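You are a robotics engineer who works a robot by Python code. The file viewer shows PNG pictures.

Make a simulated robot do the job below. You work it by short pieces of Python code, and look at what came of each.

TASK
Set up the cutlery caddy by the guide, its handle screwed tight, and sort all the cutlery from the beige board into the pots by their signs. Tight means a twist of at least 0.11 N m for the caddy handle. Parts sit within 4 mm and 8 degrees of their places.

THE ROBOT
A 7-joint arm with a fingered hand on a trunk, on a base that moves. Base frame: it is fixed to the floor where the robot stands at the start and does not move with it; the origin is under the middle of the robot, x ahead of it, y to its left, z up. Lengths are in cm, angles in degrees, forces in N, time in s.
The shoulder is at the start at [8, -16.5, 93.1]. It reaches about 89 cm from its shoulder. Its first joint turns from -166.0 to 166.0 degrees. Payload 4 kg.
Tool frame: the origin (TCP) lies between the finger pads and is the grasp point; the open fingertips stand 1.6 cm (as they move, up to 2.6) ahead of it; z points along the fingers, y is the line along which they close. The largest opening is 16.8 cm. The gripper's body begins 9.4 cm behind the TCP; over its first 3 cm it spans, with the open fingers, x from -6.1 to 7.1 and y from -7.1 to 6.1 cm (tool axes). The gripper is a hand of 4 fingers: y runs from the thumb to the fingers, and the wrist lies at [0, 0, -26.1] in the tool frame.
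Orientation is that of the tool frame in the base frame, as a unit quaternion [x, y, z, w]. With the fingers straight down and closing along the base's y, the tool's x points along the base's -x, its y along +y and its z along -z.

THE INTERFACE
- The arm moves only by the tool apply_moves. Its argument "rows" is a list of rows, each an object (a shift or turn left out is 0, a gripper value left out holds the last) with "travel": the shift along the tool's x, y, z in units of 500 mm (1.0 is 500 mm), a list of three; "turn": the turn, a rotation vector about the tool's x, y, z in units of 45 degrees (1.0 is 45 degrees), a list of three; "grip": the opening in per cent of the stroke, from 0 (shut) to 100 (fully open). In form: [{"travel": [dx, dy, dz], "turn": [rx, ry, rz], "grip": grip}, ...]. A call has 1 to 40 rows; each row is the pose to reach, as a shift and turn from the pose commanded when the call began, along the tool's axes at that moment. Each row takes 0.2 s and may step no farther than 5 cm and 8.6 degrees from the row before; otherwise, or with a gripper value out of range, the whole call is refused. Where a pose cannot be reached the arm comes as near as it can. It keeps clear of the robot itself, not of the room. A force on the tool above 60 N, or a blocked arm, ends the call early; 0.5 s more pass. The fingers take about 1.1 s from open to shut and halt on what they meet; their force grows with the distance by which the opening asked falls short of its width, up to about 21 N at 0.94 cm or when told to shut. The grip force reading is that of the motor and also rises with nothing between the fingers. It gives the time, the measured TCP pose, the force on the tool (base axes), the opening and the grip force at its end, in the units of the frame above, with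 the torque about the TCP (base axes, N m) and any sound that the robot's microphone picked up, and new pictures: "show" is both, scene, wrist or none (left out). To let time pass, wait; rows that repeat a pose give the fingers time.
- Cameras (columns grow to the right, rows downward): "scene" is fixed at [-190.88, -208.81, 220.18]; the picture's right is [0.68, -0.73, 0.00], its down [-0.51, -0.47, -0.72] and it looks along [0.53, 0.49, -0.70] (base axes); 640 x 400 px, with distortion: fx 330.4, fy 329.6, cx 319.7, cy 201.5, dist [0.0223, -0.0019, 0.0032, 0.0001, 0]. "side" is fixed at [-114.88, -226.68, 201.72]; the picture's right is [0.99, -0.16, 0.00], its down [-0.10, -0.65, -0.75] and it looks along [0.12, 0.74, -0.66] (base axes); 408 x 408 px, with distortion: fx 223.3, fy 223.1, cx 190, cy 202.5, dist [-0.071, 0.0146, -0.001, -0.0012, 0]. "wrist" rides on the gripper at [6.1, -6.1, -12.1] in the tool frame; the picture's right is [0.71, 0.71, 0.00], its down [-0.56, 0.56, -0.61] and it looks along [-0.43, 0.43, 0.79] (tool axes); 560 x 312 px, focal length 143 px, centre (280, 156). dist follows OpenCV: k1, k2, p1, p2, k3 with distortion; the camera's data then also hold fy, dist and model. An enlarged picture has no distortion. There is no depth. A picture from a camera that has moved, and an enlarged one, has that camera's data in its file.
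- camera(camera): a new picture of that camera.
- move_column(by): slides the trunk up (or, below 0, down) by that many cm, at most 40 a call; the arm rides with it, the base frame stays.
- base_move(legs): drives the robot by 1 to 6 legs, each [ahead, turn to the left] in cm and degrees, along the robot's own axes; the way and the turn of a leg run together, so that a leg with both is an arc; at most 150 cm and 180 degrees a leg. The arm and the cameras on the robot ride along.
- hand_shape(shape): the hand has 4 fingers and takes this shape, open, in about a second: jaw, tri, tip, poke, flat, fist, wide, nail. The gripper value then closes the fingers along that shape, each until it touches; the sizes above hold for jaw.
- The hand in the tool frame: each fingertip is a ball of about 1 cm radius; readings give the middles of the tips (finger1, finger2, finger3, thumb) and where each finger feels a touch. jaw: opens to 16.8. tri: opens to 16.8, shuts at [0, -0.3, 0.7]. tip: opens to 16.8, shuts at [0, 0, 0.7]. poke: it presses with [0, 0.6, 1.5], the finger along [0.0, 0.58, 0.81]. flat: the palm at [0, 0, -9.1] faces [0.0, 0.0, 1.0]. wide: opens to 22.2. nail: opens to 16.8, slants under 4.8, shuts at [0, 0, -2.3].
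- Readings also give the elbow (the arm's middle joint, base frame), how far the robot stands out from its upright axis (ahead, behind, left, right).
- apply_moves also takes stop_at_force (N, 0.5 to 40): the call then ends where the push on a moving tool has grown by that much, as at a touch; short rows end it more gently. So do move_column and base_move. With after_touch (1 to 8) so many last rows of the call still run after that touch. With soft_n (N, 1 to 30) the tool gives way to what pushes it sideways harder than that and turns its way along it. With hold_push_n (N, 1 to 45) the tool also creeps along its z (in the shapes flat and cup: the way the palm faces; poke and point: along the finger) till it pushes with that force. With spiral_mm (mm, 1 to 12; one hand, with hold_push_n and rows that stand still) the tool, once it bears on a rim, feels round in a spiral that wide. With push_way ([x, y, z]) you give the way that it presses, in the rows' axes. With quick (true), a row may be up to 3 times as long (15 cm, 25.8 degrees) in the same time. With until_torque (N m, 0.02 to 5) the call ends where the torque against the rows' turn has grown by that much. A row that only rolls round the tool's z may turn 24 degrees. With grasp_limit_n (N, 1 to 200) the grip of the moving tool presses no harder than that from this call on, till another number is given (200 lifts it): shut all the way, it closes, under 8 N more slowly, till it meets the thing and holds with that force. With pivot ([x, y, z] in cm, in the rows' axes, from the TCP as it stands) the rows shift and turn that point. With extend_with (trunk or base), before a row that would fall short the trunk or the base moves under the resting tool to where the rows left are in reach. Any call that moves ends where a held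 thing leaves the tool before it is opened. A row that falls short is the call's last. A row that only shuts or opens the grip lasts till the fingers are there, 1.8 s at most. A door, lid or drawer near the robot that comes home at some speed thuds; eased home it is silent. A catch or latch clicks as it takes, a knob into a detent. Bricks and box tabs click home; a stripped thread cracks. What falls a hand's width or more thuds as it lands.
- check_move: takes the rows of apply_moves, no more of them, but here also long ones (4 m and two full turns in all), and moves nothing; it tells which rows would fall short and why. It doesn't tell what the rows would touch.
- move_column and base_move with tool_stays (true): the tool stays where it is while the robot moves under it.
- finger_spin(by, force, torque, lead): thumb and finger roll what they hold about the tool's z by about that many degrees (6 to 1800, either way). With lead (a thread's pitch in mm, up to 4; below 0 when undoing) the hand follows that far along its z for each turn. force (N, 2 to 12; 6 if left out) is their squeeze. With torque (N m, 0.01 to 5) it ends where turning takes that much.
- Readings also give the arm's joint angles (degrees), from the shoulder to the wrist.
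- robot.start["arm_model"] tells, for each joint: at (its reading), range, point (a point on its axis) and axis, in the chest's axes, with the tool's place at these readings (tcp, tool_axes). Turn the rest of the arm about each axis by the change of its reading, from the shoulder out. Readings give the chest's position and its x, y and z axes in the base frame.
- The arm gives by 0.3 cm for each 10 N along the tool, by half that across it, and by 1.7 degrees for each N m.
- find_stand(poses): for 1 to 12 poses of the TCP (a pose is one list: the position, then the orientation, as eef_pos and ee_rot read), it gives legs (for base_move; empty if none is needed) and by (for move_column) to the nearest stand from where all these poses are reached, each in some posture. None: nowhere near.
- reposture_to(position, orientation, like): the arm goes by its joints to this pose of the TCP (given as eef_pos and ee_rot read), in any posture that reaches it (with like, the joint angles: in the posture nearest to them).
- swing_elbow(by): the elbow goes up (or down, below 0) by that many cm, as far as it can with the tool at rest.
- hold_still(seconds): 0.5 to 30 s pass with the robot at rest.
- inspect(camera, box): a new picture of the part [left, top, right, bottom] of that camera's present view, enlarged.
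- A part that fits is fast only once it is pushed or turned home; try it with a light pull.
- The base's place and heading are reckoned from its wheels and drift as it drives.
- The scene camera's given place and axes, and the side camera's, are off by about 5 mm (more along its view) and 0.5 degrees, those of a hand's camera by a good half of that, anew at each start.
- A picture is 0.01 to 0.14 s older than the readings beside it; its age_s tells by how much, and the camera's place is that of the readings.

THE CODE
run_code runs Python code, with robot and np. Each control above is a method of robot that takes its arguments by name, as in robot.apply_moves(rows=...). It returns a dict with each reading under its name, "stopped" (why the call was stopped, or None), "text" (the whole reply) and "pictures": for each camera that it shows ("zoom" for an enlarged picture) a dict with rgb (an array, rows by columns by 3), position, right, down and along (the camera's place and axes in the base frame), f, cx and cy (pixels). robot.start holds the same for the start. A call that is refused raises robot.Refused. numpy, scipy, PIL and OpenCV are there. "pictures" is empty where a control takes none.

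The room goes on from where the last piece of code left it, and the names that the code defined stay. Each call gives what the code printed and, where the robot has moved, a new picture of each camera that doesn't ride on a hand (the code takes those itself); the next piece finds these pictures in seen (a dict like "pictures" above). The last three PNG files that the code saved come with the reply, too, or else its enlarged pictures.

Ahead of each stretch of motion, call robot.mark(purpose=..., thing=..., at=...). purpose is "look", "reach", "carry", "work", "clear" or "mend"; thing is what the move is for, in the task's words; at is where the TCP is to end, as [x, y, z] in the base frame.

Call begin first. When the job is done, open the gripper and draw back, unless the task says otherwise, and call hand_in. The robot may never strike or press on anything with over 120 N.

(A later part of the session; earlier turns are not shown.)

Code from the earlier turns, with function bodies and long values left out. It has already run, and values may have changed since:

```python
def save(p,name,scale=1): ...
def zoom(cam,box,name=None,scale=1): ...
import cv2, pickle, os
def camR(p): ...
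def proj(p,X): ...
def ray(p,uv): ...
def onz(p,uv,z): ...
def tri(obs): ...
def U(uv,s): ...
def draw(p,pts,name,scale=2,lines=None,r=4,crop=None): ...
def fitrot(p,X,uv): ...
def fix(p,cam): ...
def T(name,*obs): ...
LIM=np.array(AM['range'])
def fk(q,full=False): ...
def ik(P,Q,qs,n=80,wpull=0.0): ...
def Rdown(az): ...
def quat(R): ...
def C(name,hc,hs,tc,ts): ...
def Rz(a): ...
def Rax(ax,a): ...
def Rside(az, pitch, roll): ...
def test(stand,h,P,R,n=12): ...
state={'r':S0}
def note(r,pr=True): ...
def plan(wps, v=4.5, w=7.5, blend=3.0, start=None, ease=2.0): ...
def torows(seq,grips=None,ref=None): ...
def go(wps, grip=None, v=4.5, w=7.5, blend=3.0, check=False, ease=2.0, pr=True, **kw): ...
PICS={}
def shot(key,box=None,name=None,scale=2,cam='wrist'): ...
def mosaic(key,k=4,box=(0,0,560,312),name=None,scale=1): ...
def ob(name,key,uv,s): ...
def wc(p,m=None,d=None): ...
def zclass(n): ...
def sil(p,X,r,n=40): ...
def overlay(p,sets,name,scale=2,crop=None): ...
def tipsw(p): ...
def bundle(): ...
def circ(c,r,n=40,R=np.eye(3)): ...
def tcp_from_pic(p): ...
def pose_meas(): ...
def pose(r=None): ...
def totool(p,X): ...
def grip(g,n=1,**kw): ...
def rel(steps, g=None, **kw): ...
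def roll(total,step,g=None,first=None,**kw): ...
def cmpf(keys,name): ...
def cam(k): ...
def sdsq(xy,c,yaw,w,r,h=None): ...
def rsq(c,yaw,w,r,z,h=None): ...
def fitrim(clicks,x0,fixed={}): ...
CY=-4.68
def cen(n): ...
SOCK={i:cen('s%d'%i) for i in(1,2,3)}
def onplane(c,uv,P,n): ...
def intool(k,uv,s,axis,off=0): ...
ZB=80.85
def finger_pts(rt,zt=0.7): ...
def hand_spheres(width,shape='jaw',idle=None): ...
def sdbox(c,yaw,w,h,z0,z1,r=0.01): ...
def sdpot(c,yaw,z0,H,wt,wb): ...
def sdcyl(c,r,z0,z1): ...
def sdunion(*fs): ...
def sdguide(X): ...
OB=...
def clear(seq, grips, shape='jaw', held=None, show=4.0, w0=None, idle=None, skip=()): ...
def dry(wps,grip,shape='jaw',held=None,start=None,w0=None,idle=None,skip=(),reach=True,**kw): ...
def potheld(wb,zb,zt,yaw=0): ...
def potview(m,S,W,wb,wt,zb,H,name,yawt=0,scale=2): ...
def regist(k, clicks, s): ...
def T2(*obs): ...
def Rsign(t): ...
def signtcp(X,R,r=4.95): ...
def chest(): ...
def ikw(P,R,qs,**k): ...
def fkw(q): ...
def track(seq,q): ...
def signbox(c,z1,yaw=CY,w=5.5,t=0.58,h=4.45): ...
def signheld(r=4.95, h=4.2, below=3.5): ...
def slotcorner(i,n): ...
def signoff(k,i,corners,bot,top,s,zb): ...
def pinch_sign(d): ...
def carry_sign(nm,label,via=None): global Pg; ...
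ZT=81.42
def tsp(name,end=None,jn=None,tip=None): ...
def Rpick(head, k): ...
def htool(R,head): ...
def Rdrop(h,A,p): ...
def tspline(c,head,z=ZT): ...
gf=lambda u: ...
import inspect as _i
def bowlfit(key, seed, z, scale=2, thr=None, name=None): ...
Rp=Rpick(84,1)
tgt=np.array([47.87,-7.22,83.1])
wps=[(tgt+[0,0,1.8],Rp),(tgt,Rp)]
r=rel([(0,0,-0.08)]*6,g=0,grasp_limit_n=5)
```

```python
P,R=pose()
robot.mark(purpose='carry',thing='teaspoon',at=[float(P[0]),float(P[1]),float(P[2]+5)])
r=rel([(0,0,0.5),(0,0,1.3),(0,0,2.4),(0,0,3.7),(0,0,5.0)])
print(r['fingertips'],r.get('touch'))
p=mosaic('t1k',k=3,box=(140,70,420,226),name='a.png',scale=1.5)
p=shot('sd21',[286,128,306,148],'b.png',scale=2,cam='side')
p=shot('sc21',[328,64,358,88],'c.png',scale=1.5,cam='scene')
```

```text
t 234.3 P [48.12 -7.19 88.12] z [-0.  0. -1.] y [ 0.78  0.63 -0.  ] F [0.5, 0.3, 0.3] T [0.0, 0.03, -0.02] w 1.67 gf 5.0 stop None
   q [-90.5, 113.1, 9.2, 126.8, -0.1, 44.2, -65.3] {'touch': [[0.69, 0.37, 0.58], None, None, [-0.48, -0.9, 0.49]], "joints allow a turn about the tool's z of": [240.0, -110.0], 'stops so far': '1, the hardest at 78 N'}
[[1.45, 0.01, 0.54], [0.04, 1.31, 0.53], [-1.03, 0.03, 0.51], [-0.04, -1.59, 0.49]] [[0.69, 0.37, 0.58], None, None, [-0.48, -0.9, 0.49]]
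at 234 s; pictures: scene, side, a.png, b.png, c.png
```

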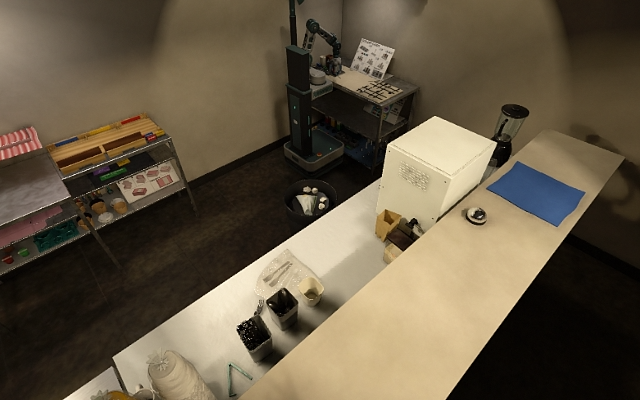

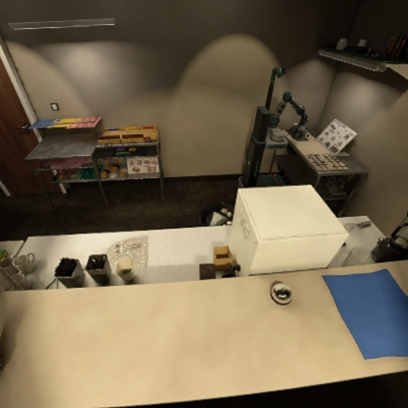

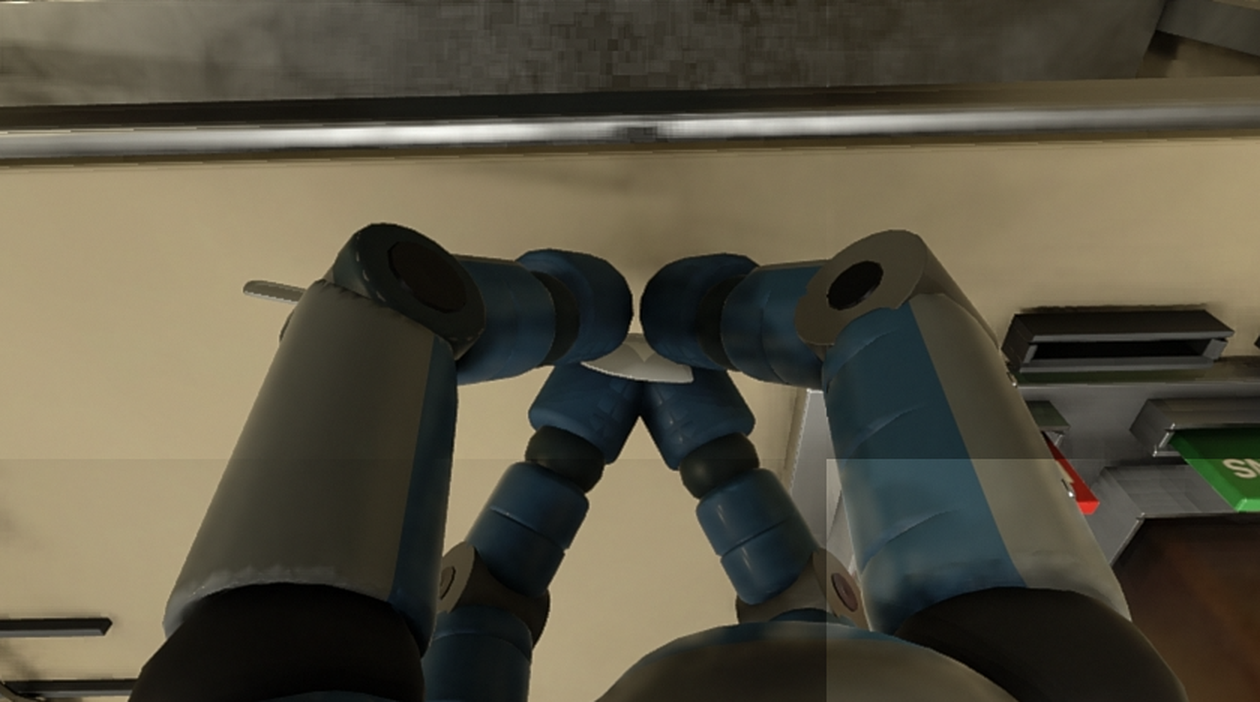

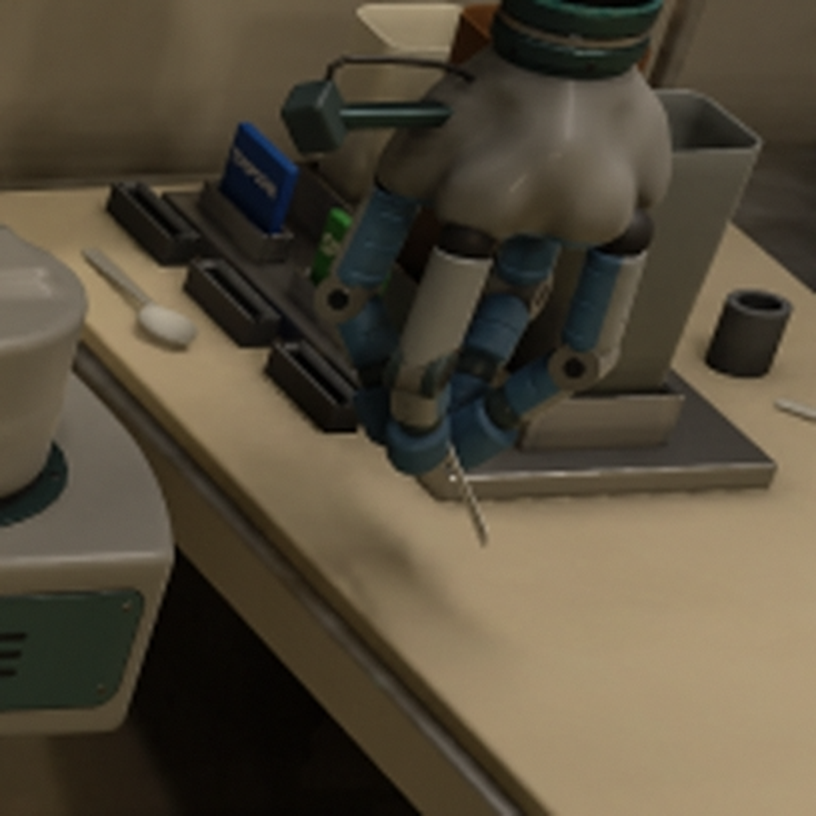

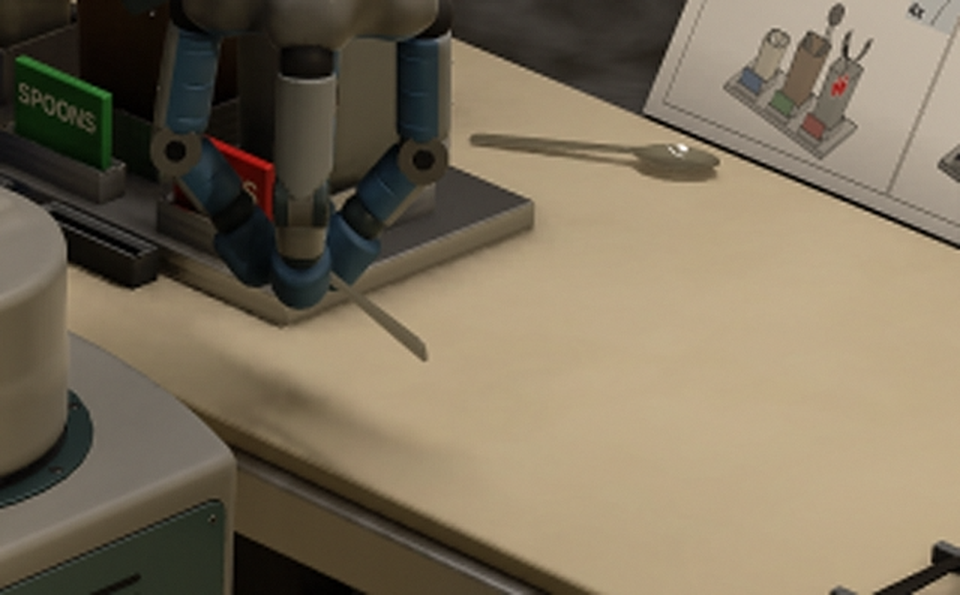

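```python
X,e=T2(('t1k',(245,288),1.5),('sd21',(485,543),2),('sc21',(426,354),1.5)); print(X,e)
P,R=pose(); xt=R.T@(X-P); print('tool',xt,np.linalg.norm(xt-[0,0,0.5]))
u_=np.array([1,1,0])/2**.5; v_=np.array([1,-1,0])/2**.5
print('u,v,z',xt@u_,xt@v_,xt[2])
X2,e=T2(('t1k',(245,288),1.5),('sd21',(485,543),2)); print(R.T@(X2-P),e)
X2,e=T2(('t1k',(245,288),1.5),('sc21',(426,354),1.5)); print(R.T@(X2-P),e)
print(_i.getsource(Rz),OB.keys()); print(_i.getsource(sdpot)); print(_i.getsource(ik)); print(robot.start['arm_model'])
```

```text
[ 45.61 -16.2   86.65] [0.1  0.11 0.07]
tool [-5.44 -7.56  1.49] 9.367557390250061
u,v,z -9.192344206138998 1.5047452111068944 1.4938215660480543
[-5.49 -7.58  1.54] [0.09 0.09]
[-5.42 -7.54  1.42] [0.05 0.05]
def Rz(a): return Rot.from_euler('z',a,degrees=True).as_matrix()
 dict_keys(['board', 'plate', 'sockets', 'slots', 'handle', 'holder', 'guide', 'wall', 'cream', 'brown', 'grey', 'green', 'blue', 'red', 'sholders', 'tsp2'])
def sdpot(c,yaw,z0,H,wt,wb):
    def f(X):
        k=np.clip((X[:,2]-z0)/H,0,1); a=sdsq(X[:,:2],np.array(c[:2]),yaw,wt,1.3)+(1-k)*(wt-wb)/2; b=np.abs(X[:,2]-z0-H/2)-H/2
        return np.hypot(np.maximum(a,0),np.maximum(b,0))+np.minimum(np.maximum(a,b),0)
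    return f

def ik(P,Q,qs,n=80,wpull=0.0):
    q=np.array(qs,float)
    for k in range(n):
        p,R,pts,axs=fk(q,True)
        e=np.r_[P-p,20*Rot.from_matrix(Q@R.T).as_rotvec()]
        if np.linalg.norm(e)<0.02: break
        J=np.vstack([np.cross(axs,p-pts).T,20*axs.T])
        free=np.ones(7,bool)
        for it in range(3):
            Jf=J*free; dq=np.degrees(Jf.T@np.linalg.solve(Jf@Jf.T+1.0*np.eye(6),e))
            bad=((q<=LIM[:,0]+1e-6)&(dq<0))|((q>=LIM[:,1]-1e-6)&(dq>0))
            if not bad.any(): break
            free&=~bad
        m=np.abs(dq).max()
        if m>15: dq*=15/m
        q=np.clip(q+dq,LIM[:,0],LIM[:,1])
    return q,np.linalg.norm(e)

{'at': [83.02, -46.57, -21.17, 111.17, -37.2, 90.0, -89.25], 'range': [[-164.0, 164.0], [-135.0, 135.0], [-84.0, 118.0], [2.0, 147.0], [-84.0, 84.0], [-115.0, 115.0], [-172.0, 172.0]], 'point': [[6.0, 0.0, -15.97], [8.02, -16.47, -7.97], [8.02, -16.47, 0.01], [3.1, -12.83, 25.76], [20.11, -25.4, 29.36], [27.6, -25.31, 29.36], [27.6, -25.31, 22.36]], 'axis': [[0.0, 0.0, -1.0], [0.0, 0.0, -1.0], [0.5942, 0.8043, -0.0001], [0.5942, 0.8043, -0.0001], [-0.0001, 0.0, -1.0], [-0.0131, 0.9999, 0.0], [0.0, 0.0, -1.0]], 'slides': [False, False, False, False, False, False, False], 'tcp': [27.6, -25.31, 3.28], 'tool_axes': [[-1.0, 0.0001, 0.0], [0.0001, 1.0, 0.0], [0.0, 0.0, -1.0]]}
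at 234 s; pictures: none, as the robot has not moved
```

```python
ZB=81.25
def Rdrop2(h,A,tilt,lean=0):
    # h: unit vector (tool) from grasp to the handle's end; the piece then leans 'tilt' deg with its head away from the hand
    h=np.array(h,float);h/=np.linalg.norm(h); b=np.degrees(np.arcsin(h[2])); return Rdrop(h,A,tilt+b)
def heldpts(b,e,rb=1.2,re=0.5,tipl=1.9):
    b=np.array(b,float);e=np.array(e,float);d=(e-b)/np.linalg.norm(e-b);L=np.linalg.norm(e-b)
    return np.array([[*(b-d*(tipl-rb)),rb],[*b,rb]]+[[*(b+d*s),re] for s in np.linspace(2,L-re,8)])
def droppose(b,e,pot,top,A,tilt,mid,hb,side=0):
    # b: bowl/grasp point, e: handle end (tool); mid: offset of the b-e midpoint from the pot's centre along the approach; hb: height of b over the rim
    R=Rdrop2(np.array(e)-b,A,tilt); a=Rz(A); m=(np.array(b)+e)/2
    c=np.r_[SOCK[pot][:2],0]+a[:,0]*mid+a[:,1]*side
    P=c-R@m; P[2]=top+hb-(R@np.array(b))[2]; return P,R
b1=np.array([0,0,0.5]); e1=xt.copy(); H1=heldpts(b1,e1)
q0=np.array(state['r']['joint angles'])
for A in(-25,-15,-5,10):
  for tilt,hb in((10,4.2),(16,3.8),(22,3.5)):
    Pd,Rd=droppose(b1,e1,1,91.75,A,tilt,-0.2,hb)
    print(A,tilt,np.round(Pd,1),end=' ')
    clear([(Pd,Rd,0)],[18],w0=1.0,show=3)
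    wps=[(np.array([48,-2,99.]),Rdrop2(e1-b1,55,70)),(Pd+[0,0,7.5],Rd),(Pd,Rd)]
    T=track(plan(wps,v=3.5),q0); print('    q',np.round(T[-1]),'err',T[:,7].max().round(2))
```

```text
-25 10 [63.3 22.8 96.1] clear: {'cream': (0.5, 'th', 0)}
    q [  41. -102.   75.  105.   84.  -48.   99.    7.] err 6.59
-25 16 [63.8 22.6 95.7] clear: {'cream': (0.4, 'th', 0)}
    q [  47. -108.   73.  106.   84.  -44.   99.    5.] err 5.04
-25 22 [64.2 22.4 95.5] clear: {'cream': (0.4, 'th', 0)}
    q [  66. -127.   65.  119.   84.  -42.  104.    4.] err 3.84
-15 10 [63.3 22.9 96.1] clear: {'cream': (0.4, 'th', 0), 'brown': (2.6, 'f3', 0)}
    q [ 31. -93.  80. 100.  84. -53.  95.   4.] err 3.9
-15 16 [63.8 22.7 95.7] clear: {'cream': (0.4, 'th', 0), 'brown': (2.5, 'f3', 0)}
    q [  54. -115.   70.  117.   84.  -54.  101.    2.] err 2.48
-15 22 [64.3 22.6 95.5] clear: {'cream': (0.4, 'th', 0), 'brown': (2.2, 'f3', 0)}
    q [  50. -113.   73.  107.   84.  -44.   96.    1.] err 1.02
-5 10 [63.3 22.9 96.1] clear: {'cream': (0.4, 'th', 0), 'brown': (1.5, 'f3', 0)}
    q [ 25. -89.  82. 100.  84. -59.  94.   1.] err 1.22
-5 16 [63.8 22.8 95.7] clear: {'cream': (0.4, 'th', 0), 'brown': (1.3, 'f3', 0)}
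    q [ 21. -86.  85.  90.  84. -50.  90.   0.] err 0.02
-5 22 [64.3 22.8 95.5] clear: {'cream': (0.4, 'th', 0), 'brown': (1.1, 'f3', 0)}
    q [  6. -72.  95.  65.  83. -33.  79.   0.] err 0.01
10 10 [63.3 22.9 96.1] clear: {'brown': (-0.2, 'f3', 0), 'cream': (0.5, 'th', 0)}
    q [-42. -35.  99.  66.  84. -50.  81.   0.] err 0.01
10 16 [63.8 23.  95.7] clear: {'brown': (-0.3, 'f3', 0), 'cream': (0.4, 'th', 0)}
    q [-51. -27. 101.  57.  84. -38.  77.   0.] err 0.02
10 22 [64.3 23.1 95.5] clear: {'brown': (-0.4, 'f3', 0), 'cream': (0.4, 'th', 0)}
    q [-54. -25. 108.  39.  84. -25.  69.   0.] err 0.02
at 234 s; pictures: none, as the robot has not moved
```

```python
def scan(P,R,j1s=range(-150,151,15),pr=True):
    global LIM
    out=[]; L0=LIM.copy(); c,B=chest(); W=B.T@(np.array(P)-R[:,2]*19.1-c)
    for j1 in j1s:
        sh=np.array([6,0])+16.6*np.array([np.cos(np.radians(-j1)),np.sin(np.radians(-j1))]); al=np.degrees(np.arctan2(*(W[:2]-sh)[::-1])); j2=(-al-j1+180)%360-180
        LIM[0]=[j1-0.01,j1+0.01]; best=None
        for j7 in(-120,0,120):
            q,e=ikw(P,R,[j1,np.clip(j2,-135,135),20,110,0,10,j7])
            if e<0.1: best=q;break
        LIM[:]=L0
        if best is not None:
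            mg=np.minimum(best-LIM[:,0],LIM[:,1]-best); out.append((best,mg.min()))
            if pr: print('   ',np.round(best),'margin',mg.min().round(0),'J',mg.argmin()+1)
    return out
for A in(-20,-8):
    Pd,Rd=droppose(b1,e1,1,91.75,A,18,-0.2,3.8); print(A,Pd); scan(Pd,Rd,range(-150,61,30))
def via(W,R): return (np.array(W,float)+26.1*R[:,2],R)
for A in(-20,-14,-8):
    Pd,Rd=droppose(b1,e1,1,91.75,A,18,-0.2,3.8)
    wps=[(np.array([49,-3,101.]),Rdrop2(e1-b1,60,84)),via([50,14,129],Rdrop2(e1-b1,25,70)),(Pd+[-0.5,0,9],Rdrop2(e1-b1,A+4,28)),(Pd+[0,0,5],Rd),(Pd,Rd)]
    seq=dry(wps,6,held=H1,v=3.5,w0=1.0); T=track(seq,q0); print(np.round(T[::4]))
```

```text
-20 [63.96 22.62 95.75]
-8 [64.   22.79 95.75]
clear: {'cream': (-2.3, 'held', 5.0), 'sockets': (2.2, 'held', 5.0), 'brown': (3.0, 'f3', 5.0), 'blue': (3.8, 'held', 5.0)}
22 rows; every row is in reach
[[-105.   47.   38.  142.   37.    0.   26.    0.]
 [-111.   47.   32.  124.   37.   24.   47.    0.]
 [-125.   46.   43.  107.   51.   21.   73.    0.]
 [-164.   65.   37.  119.   84.    7.   86.    0.]
 [-164.   66.   41.  122.   84.  -10.  104.    7.]
 [-164.   66.   54.  125.   84.  -22.  121.   11.]]
clear: {'cream': (-2.3, 'held', 5.0), 'sockets': (2.2, 'held', 5.0), 'brown': (2.4, 'f3', 5.0), 'blue': (3.8, 'held', 5.0)}
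22 rows; every row is in reach
[[-104.   47.   38.  142.   37.    0.   26.    0.]
 [-111.   47.   32.  124.   37.   23.   46.    0.]
 [-124.   46.   42.  107.   49.   22.   72.    0.]
 [-145.   48.   48.  104.   84.    9.   80.    0.]
 [-164.   65.   40.  124.   84.  -12.  102.    6.]
 [-164.   66.   53.  128.   84.  -26.  118.   10.]]
clear: {'cream': (-2.3, 'held', 5.0), 'brown': (1.8, 'f3', 5.0), 'sockets': (2.2, 'held', 5.0), 'blue': (3.8, 'held', 5.0)}
21 rows; every row is in reach
[[-105.   47.   38.  142.   37.    0.   26.    0.]
 [-111.   47.   32.  124.   37.   24.   47.    0.]
 [-125.   46.   43.  106.   51.   21.   73.    0.]
 [-153.   54.   43.  112.   84.    5.   83.    0.]
 [-164.   65.   41.  126.   84.  -19.  103.    6.]
 [-164.   65.   54.  131.   84.  -31.  117.    8.]]
at 234 s; pictures: scene, side
```

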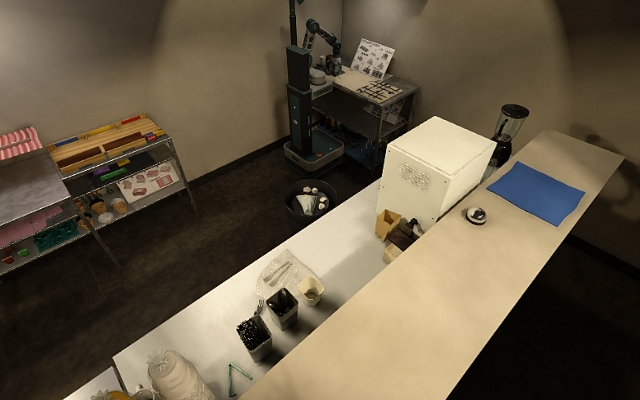

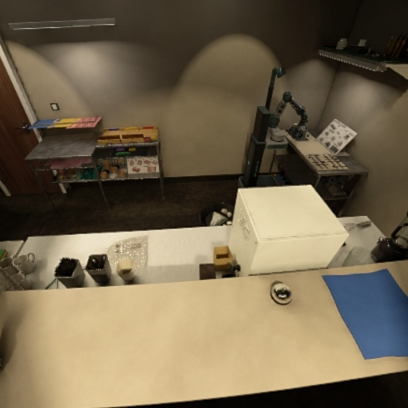

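```python
import types
used=set()
for n,f in list(globals().items()):
    if isinstance(f,types.FunctionType) and f.__globals__ is globals():
        def names(c):
            s=set(c.co_names)
            for k in c.co_consts:
                if isinstance(k,types.CodeType): s|=names(k)
            return s
        used|={x for x in names(f.__code__) if x in globals() and not isinstance(globals()[x],(types.FunctionType,types.ModuleType))}
for k,f in OB.items(): used|={x for x in names(f.__code__) if x in globals() and not isinstance(globals()[x],(types.FunctionType,types.ModuleType))}
print(sorted(used))
```

```text
['AX', 'CORR', 'CY', 'DEST', 'FIXC', 'KNOWN', 'LIM', 'LOG', 'MOUNT', 'OB', 'OBS', 'PICS', 'PT', 'PTS', 'Pg', 'RS', 'Rot', 'S0', 'SIGN', 'SLOT', 'SOCK', 'Slerp', 'T', 'TA0', 'TCP0', 'TS', 'ZT', 'Zc', 'Zs2', 'cR', 'c_', 'cpos', 'cut', 'ex', 'ey', 'ez', 'gA', 'gB', 'gC', 'q0', 'robot', 'state']
at 234 s; pictures: none, as the robot has not moved
```

```python
q0=np.array(robot.start['arm_model']['at'],float)
for n,f in list(globals().items())+list(OB.items()):
    if isinstance(f,types.FunctionType) and f.__globals__ is globals():
        for v in('c_','Pg','gA'):
            if v in names(f.__code__): print(v,'in',n)
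def qnow(): return np.array(state['r']['joint angles'],float)
print(fkw(qnow())[0],pose()[0])
for A in(-20,-8):
    Pd,Rd=droppose(b1,e1,1,91.75,A,18,-0.2,3.8); print(A,Pd); scan(Pd,Rd,range(-150,61,30))
for A in(-20,-14):
    Pd,Rd=droppose(b1,e1,1,91.75,A,18,-0.2,3.8)
    wps=[(np.array([49,-3,101.]),Rdrop2(e1-b1,60,84)),via([50,14,129],Rdrop2(e1-b1,25,70)),(Pd+[-0.5,0,9],Rdrop2(e1-b1,A+4,28)),(Pd+[0,0,6.5],Rd)]
    seq=dry(wps,6,held=H1,v=3.5,w0=1.0); Tq=track(seq+[(Pd,Rd)],qnow()); print(np.round(Tq[::-3][::-1]))
```

```text
c_ in proj
c_ in plan
c_ in circ
c_ in rsq
gA in sdguide
c_ in signoff
Pg in carry_sign
c_ in Rdrop
c_ in tspline
gA in guide
[47.94 -7.25 88.14] [48.09 -7.23 88.18]
-20 [63.96 22.62 95.75]
    [-150.   96.   60.   64.   60.    9.   68.] margin 14.0 J 1
    [-120.   64.   43.  100.   60.    1.   85.] margin 24.0 J 5
    [-90.  23.  34. 121.  65.   4. 100.] margin 19.0 J 5
    [-60. -23.  33. 126.  70.  17. 109.] margin 14.0 J 5
    [-30. -65.  40. 111.  77.  29. 105.] margin 7.0 J 5
-8 [64.   22.79 95.75]
    [-150.  100.   48.   86.   48.   -4.   70.] margin 14.0 J 1
    [-120.   69.   35.  114.   50.  -13.   82.] margin 33.0 J 4
    [-90.  27.  27. 133.  59. -11.  98.] margin 14.0 J 4
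    [-60. -24.  26. 139.  66.   4. 112.] margin 8.0 J 4
    [-30. -67.  32. 127.  70.  18. 110.] margin 14.0 J 5
    [ -0. -99.  45. 100.  76.  24.  96.] margin 8.0 J 5
    [  30. -125.   64.   59.   84.   25.   72.] margin 0.0 J 5
clear: {'cream': (1.4, 'held', 4.0)}
21 rows; every row is in reach
[[ -91.  112.    8.  126.   -0.   46.  -63.    0.]
 [ -91.  107.   -3.  119.    0.   64.  -48.    0.]
 [ -92.   97.   -6.  114.  -10.   68.  -11.    0.]
 [ -97.   85.   -2.  108.   -9.   62.   21.    0.]
 [-106.   79.    0.  109.   10.   45.   36.    0.]
 [-113.   72.    8.  108.   32.   27.   51.    0.]
 [-117.   63.   25.  101.   54.   13.   69.    0.]
 [-118.   62.   42.  102.   60.    1.   86.    0.]]
clear: {'cream': (1.4, 'held', 4.0)}
21 rows; every row is in reach
[[ -91.  112.    8.  126.   -0.   46.  -63.    0.]
 [ -91.  107.   -2.  119.    0.   63.  -48.    0.]
 [ -92.   98.   -6.  114.   -9.   68.  -14.    0.]
 [ -96.   86.   -2.  109.   -9.   63.   19.    0.]
 [-105.   80.   -0.  109.    6.   46.   34.    0.]
 [-113.   74.    5.  111.   26.   25.   48.    0.]
 [-118.   67.   21.  107.   48.    7.   67.    0.]
 [-120.   66.   38.  108.   56.   -6.   84.    0.]]
at 234 s; pictures: scene, side
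```

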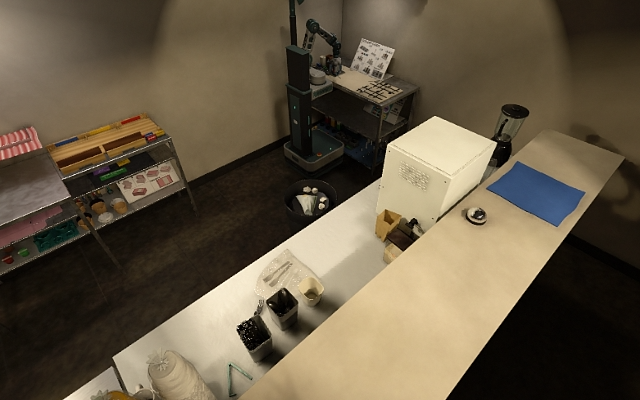

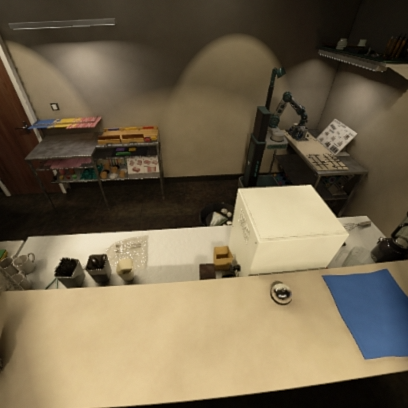

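```python
A=-14
Pd,Rd=droppose(b1,e1,1,91.75,A,18,-0.2,3.8)
wps=[(np.array([49,-3,101.]),Rdrop2(e1-b1,60,84)),via([50,14,129],Rdrop2(e1-b1,25,70)),(Pd+[-0.5,0,10],Rdrop2(e1-b1,A+4,28)),(Pd+[0,0,6.8],Rd)]
robot.mark(purpose='carry',thing='teaspoon',at=Pd.tolist())
r=go(wps,v=3.5,w=7.5)
print(r['fingertips'],r.get('touch'),pose()[0],Pd)
p=mosaic('t1l',k=3,box=(100,50,420,250),name='a.png',scale=1.4)
p=shot('sd22',[284,112,308,136],'b.png',scale=2,cam='side')
p=shot('sc22',[318,46,354,74],'c.png',scale=1.5,cam='scene')
```

```text
t 239.0 P [ 63.79  22.69 102.29] z [ 0.89 -0.22 -0.41] y [ 0.18 -0.64  0.74] F [0.8, 1.1, 0.2] T [0.02, 0.02, 0.0] w 1.58 gf 5.3 stop None
   q [-120.3, 66.2, 28.5, 106.3, 55.0, 0.3, 74.6] {'touch': [[0.75, 0.32, 0.53], None, None, [-0.57, -0.87, 0.49]], "joints allow a turn about the tool's z of": [60.0, -260.0], 'stops so far': '1, the hardest at 78 N'}
[[1.45, 0.01, 0.54], [0.04, 1.31, 0.53], [-1.03, 0.03, 0.51], [-0.04, -1.59, 0.49]] [[0.75, 0.32, 0.53], None, None, [-0.57, -0.87, 0.49]] [ 63.79  22.7  102.29] [63.98 22.7  95.75]
at 239 s; pictures: scene, side, a.png, b.png, c.png
```

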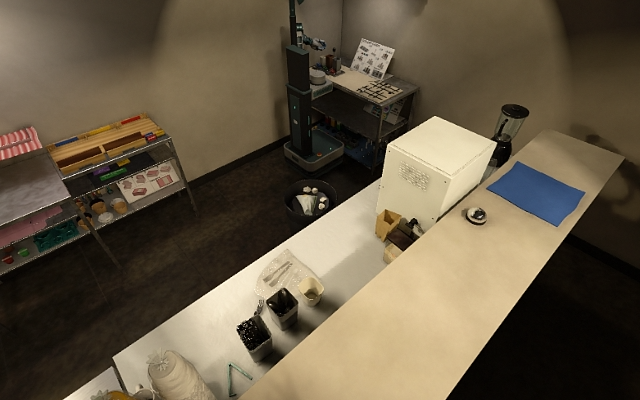

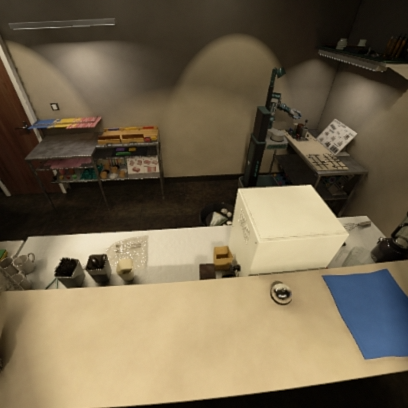

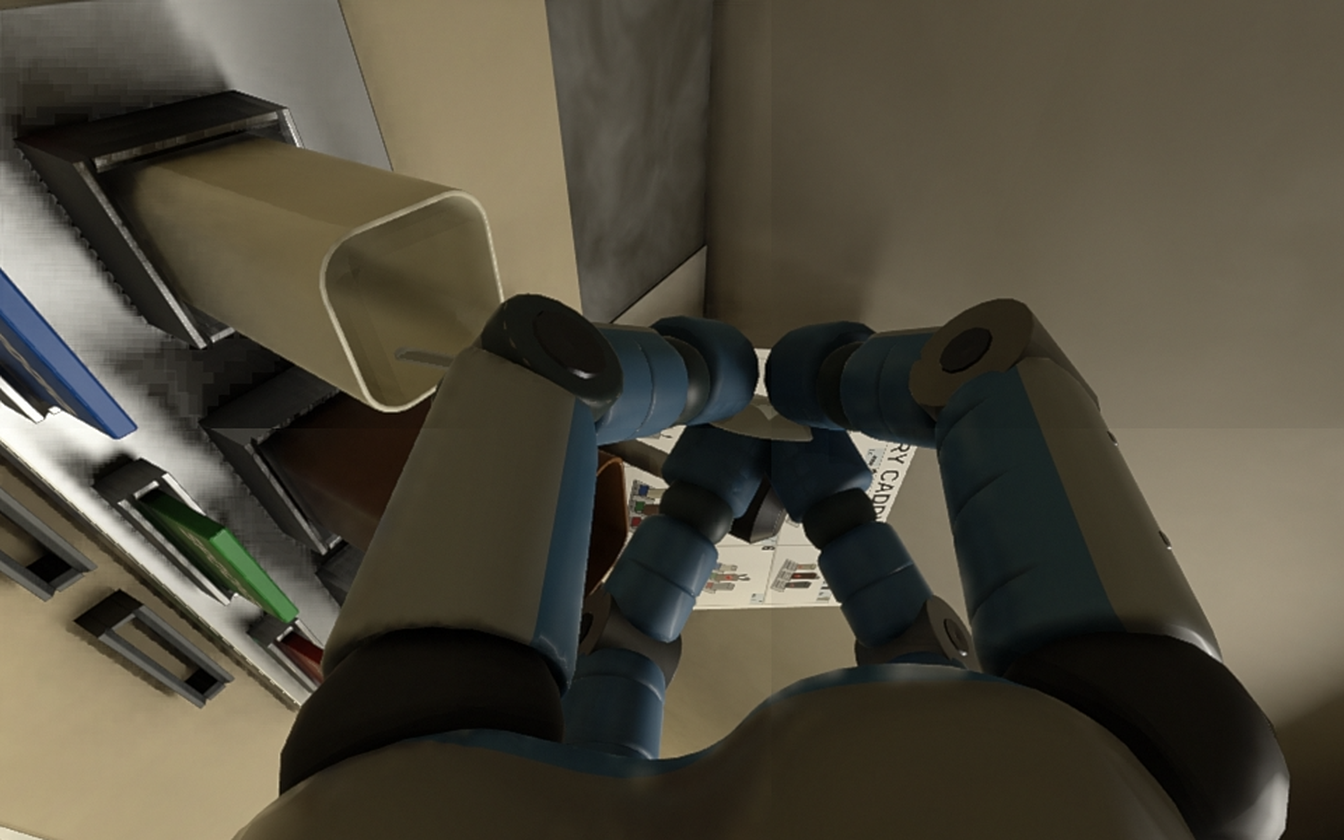

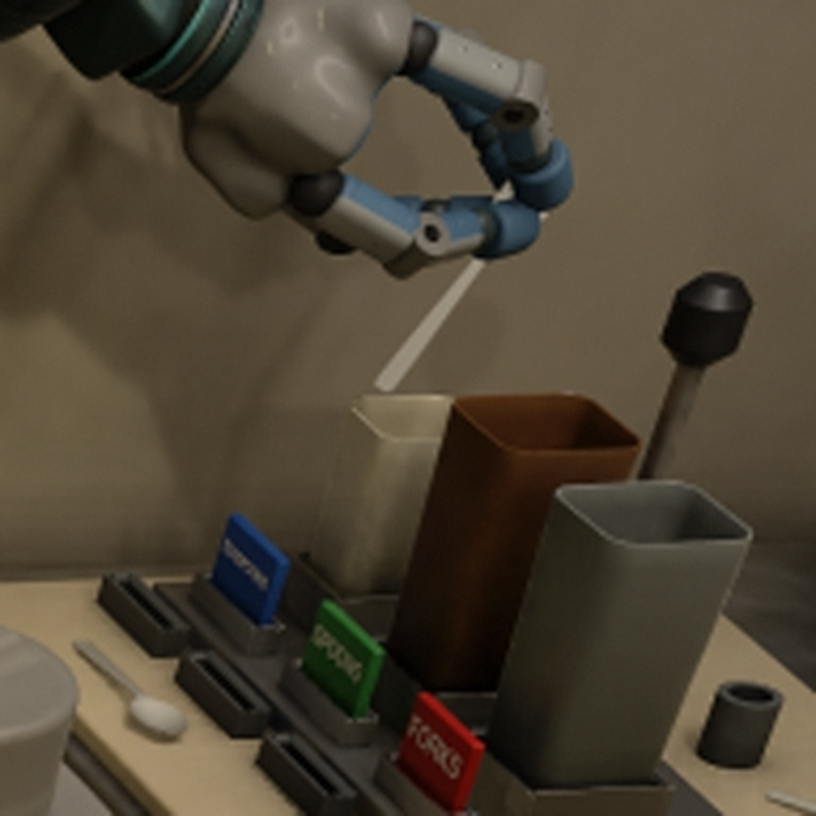

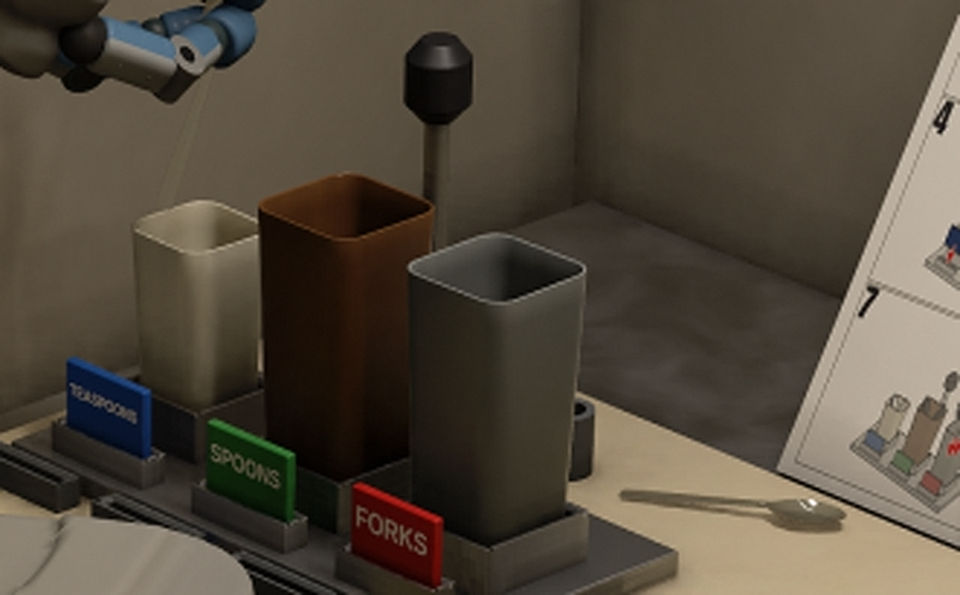

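```python
X,e=T2(('t1l',(397,354),1.4),('sd22',(383,389),2)); P,R=pose(); print(X,e,'pred',P+R@e1,'rel pot',Rz(CY).T@(X-np.r_[SOCK[1][:2],91.75]))
def ring(c,w,z,yaw=CY,rc=1.3):
    a=w/2-rc; pts=[]
    for k,(sx,sy) in enumerate(((1,1),(-1,1),(-1,-1),(1,-1))):
        for t in np.radians(np.linspace(0,90,6)+90*k): pts.append([sx*a+rc*np.cos(t),sy*a+rc*np.sin(t),0])
    pts.append(pts[0]); return np.r_[c[:2],z]+np.array(pts)@Rz(yaw).T
rings=[ring(SOCK[1],5.4,91.75),ring(SOCK[2],6.6,95.45),ring(SOCK[3],6.6,95.45)]
overlay(PICS['t1l'],[(cam('t1l'),rings,'red'),(cam('t1l'),[np.array([P+R@b1,P+R@e1])],'lime')],'a.png',1.4)
overlay(PICS['sd22'],[(cam('sd22'),rings,'red'),(cam('sd22'),[np.array([P+R@b1,P+R@e1])],'lime')],'b.png',2)
```

```text
[61.26 23.21 93.22] [0.08 0.08] pred [61.43 23.22 93.17] rel pot [-1.97  0.15  1.47]
at 239 s; pictures: a.png, b.png
```

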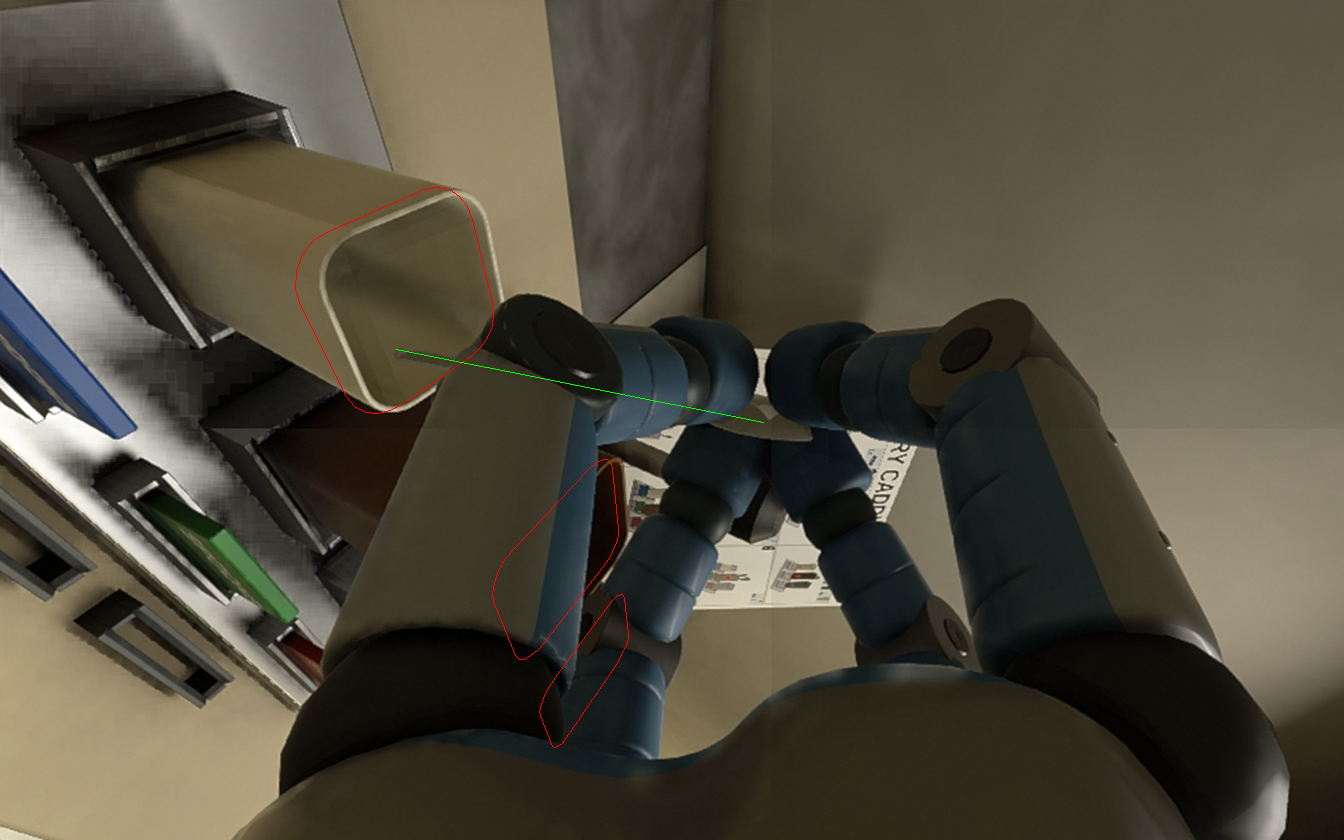

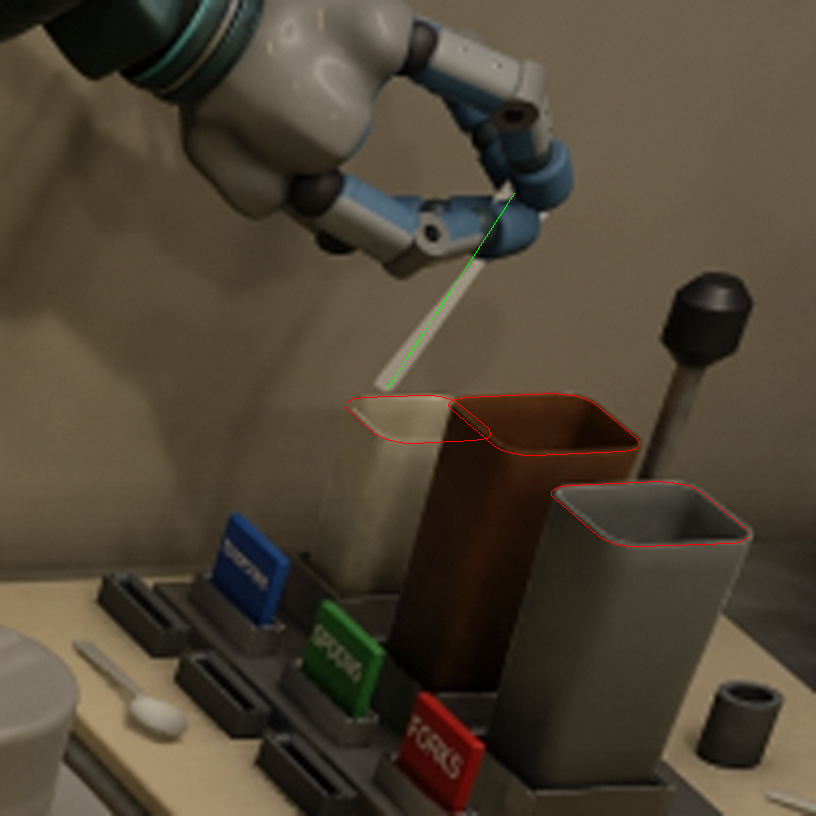

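```python
from scipy.optimize import least_squares
def rimfit(obs,c0,z0,w0,fixw=False):
    def res(x):
        out=[]
        for key,s,pts,wt in obs:
            W=np.array([onz(cam(key),U(p,s),x[2])[:2] for p in pts]); out+=list(wt*sdsq(W,x[:2],CY,x[3],1.2))
        out.append((x[3]-w0)*(10 if fixw else 0.2)); out.append((x[2]-z0)*0.1); return out
    s=least_squares(res,[c0[0],c0[1],z0,w0]); return np.round(s.x,2),np.round(s.fun,2)
ow=('t1l',1.4,[(320,275),(336,240),(400,211),(455,189),(485,205),(497,260),(502,300),(355,392),(385,412),(415,405),(335,335)],1)
os_=('sd22',2,[(352,403),(365,394),(410,394),(385,439),(410,441),(364,420)],0.4)
oc=('sc22',1.5,[(134,224),(165,207),(200,199),(235,211),(160,244),(195,253),(235,244)],0.4)
for o in([ow],[ow,os_,oc],[os_,oc]):
    print(rimfit(o,SOCK[1],91.75,5.4,True),rimfit(o,SOCK[1],91.75,5.4)[0])
print(SOCK[1])
```

```text
(array([63.5 , 22.78, 91.99,  5.4 ]), array([-0.11, -0.  , -0.02, -0.02,  0.11,  0.05, -0.11,  0.17, -0.05, -0.03,  0.  , -0.  ,  0.02])) [63.28 23.05 92.32  5.27]
(array([63.52, 22.73, 91.87,  5.4 ]), array([-0.15, -0.03, -0.03, -0.  ,  0.18,  0.14, -0.02,  0.14, -0.04,  0.04, -0.04,  0.02,  0.11,  0.03,  0.18, -0.02,  0.11,  0.08,  0.13,  0.  , -0.22,
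        0.24,  0.1 , -0.04,  0.02,  0.01])) [63.53 22.71 91.86  5.46]
(array([63.62, 23.41, 91.61,  5.4 ]), array([-0.1 ,  0.09,  0.01,  0.08, -0.02, -0.02, -0.08,  0.06,  0.03, -0.05,  0.07,  0.  ,  0.04,  0.  , -0.01])) [63.65 23.43 91.59  5.43]
[63.22 22.9  84.42]
at 239 s; pictures: none, as the robot has not moved
```

```python
POT={1:np.array([63.5,22.8,91.9]),2:np.array([62.39,12.94,95.5]),3:np.array([61.56,2.99,95.5])}
OB['cream']=sdpot(POT[1],CY,82.2,9.7,5.4,4.35)
def droppose(b,e,pot,A,tilt,mid,hb,side=0):
    R=Rdrop2(np.array(e)-b,A,tilt); a=Rz(A); m=(np.array(b)+e)/2
    c=POT[pot]+a[:,0]*mid+a[:,1]*side
    P=c-R@m; P[2]=POT[pot][2]+hb-(R@np.array(b))[2]; return P,R
e1=R.T@(X-P)*0.5+e1*0.5
Pd,Rd=droppose(b1,e1,1,-14,14,-0.1,4.2)
wps=[(Pd+[0,0,5.2],Rd),(Pd,Rd)]
clear([(Pd,Rd,0)],[18],w0=1.0,show=3)
seq=dry(wps,6,v=1.6,blend=1.0,w0=1.0)
print([np.round(Rz(CY).T@(p_+r_@e1-POT[1]),1) for p_,r_,_ in seq])
r=go(wps,v=1.6,blend=1.0)
p=shot('sd23',[284,112,308,136],'a.png',scale=2,cam='side')
print(pose()[0],Pd,r.get('touch'))
if not r['stopped']:
    robot.mark(purpose='clear',thing='teaspoon',at=Pd.tolist())
    r=grip(18,grasp_limit_n=200)
    p=shot('sd24',[284,112,308,136],'b.png',scale=2,cam='side')
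    p=mosaic('t1m',k=3,box=(100,50,420,250),name='c.png',scale=1.4)
```

```text
clear: {'cream': (0.6, 'th', 0), 'brown': (2.1, 'f3', 0)}
clear: {'cream': (1.1, 'th', 2.0), 'brown': (2.2, 'f3', 1.9)}
6 rows; every row is in reach
[array([-1.7,  0.2,  0.8]), array([-1.3,  0.2, -0.3]), array([-1.2,  0.2, -1.8]), array([-1.2,  0.2, -3.4]), array([-1.2,  0.2, -4.4]), array([-1.2,  0.2, -4.9])]
t 240.7 P [64.08 22.83 96.24] z [ 0.92 -0.23 -0.33] y [ 0.12 -0.63  0.77] F [-0.1, 0.1, 0.4] T [-0.01, -0.01, 0.02] w 1.58 gf 5.0 stop None
   q [-121.0, 65.5, 41.7, 106.5, 60.4, -9.1, 87.4] {'touch': [[0.76, 0.33, 0.63], None, None, [-0.46, -0.92, 0.48]], "joints allow a turn about the tool's z of": [30.0, -280.0], 'stops so far': '1, the hardest at 78 N'}
[64.07 22.79 96.27] [64.05 22.66 96.27] [[0.76, 0.33, 0.63], None, None, [-0.46, -0.92, 0.48]]
t 242.0 P [64.07 22.82 96.22] z [ 0.91 -0.23 -0.33] y [ 0.12 -0.63  0.76] F [0.0, 1.0, 0.5] T [-0.03, -0.02, -0.03] w 3.01 gf 0.1 stop None
   q [-121.0, 65.5, 41.7, 106.5, 60.3, -9.1, 87.4] {'mean force': [0.4, 0.07, 0.34], "joints allow a turn about the tool's z of": [30.0, -280.0], 'stops so far': '1, the hardest at 78 N'}
at 242 s; pictures: scene, side, a.png, b.png, c.png
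```

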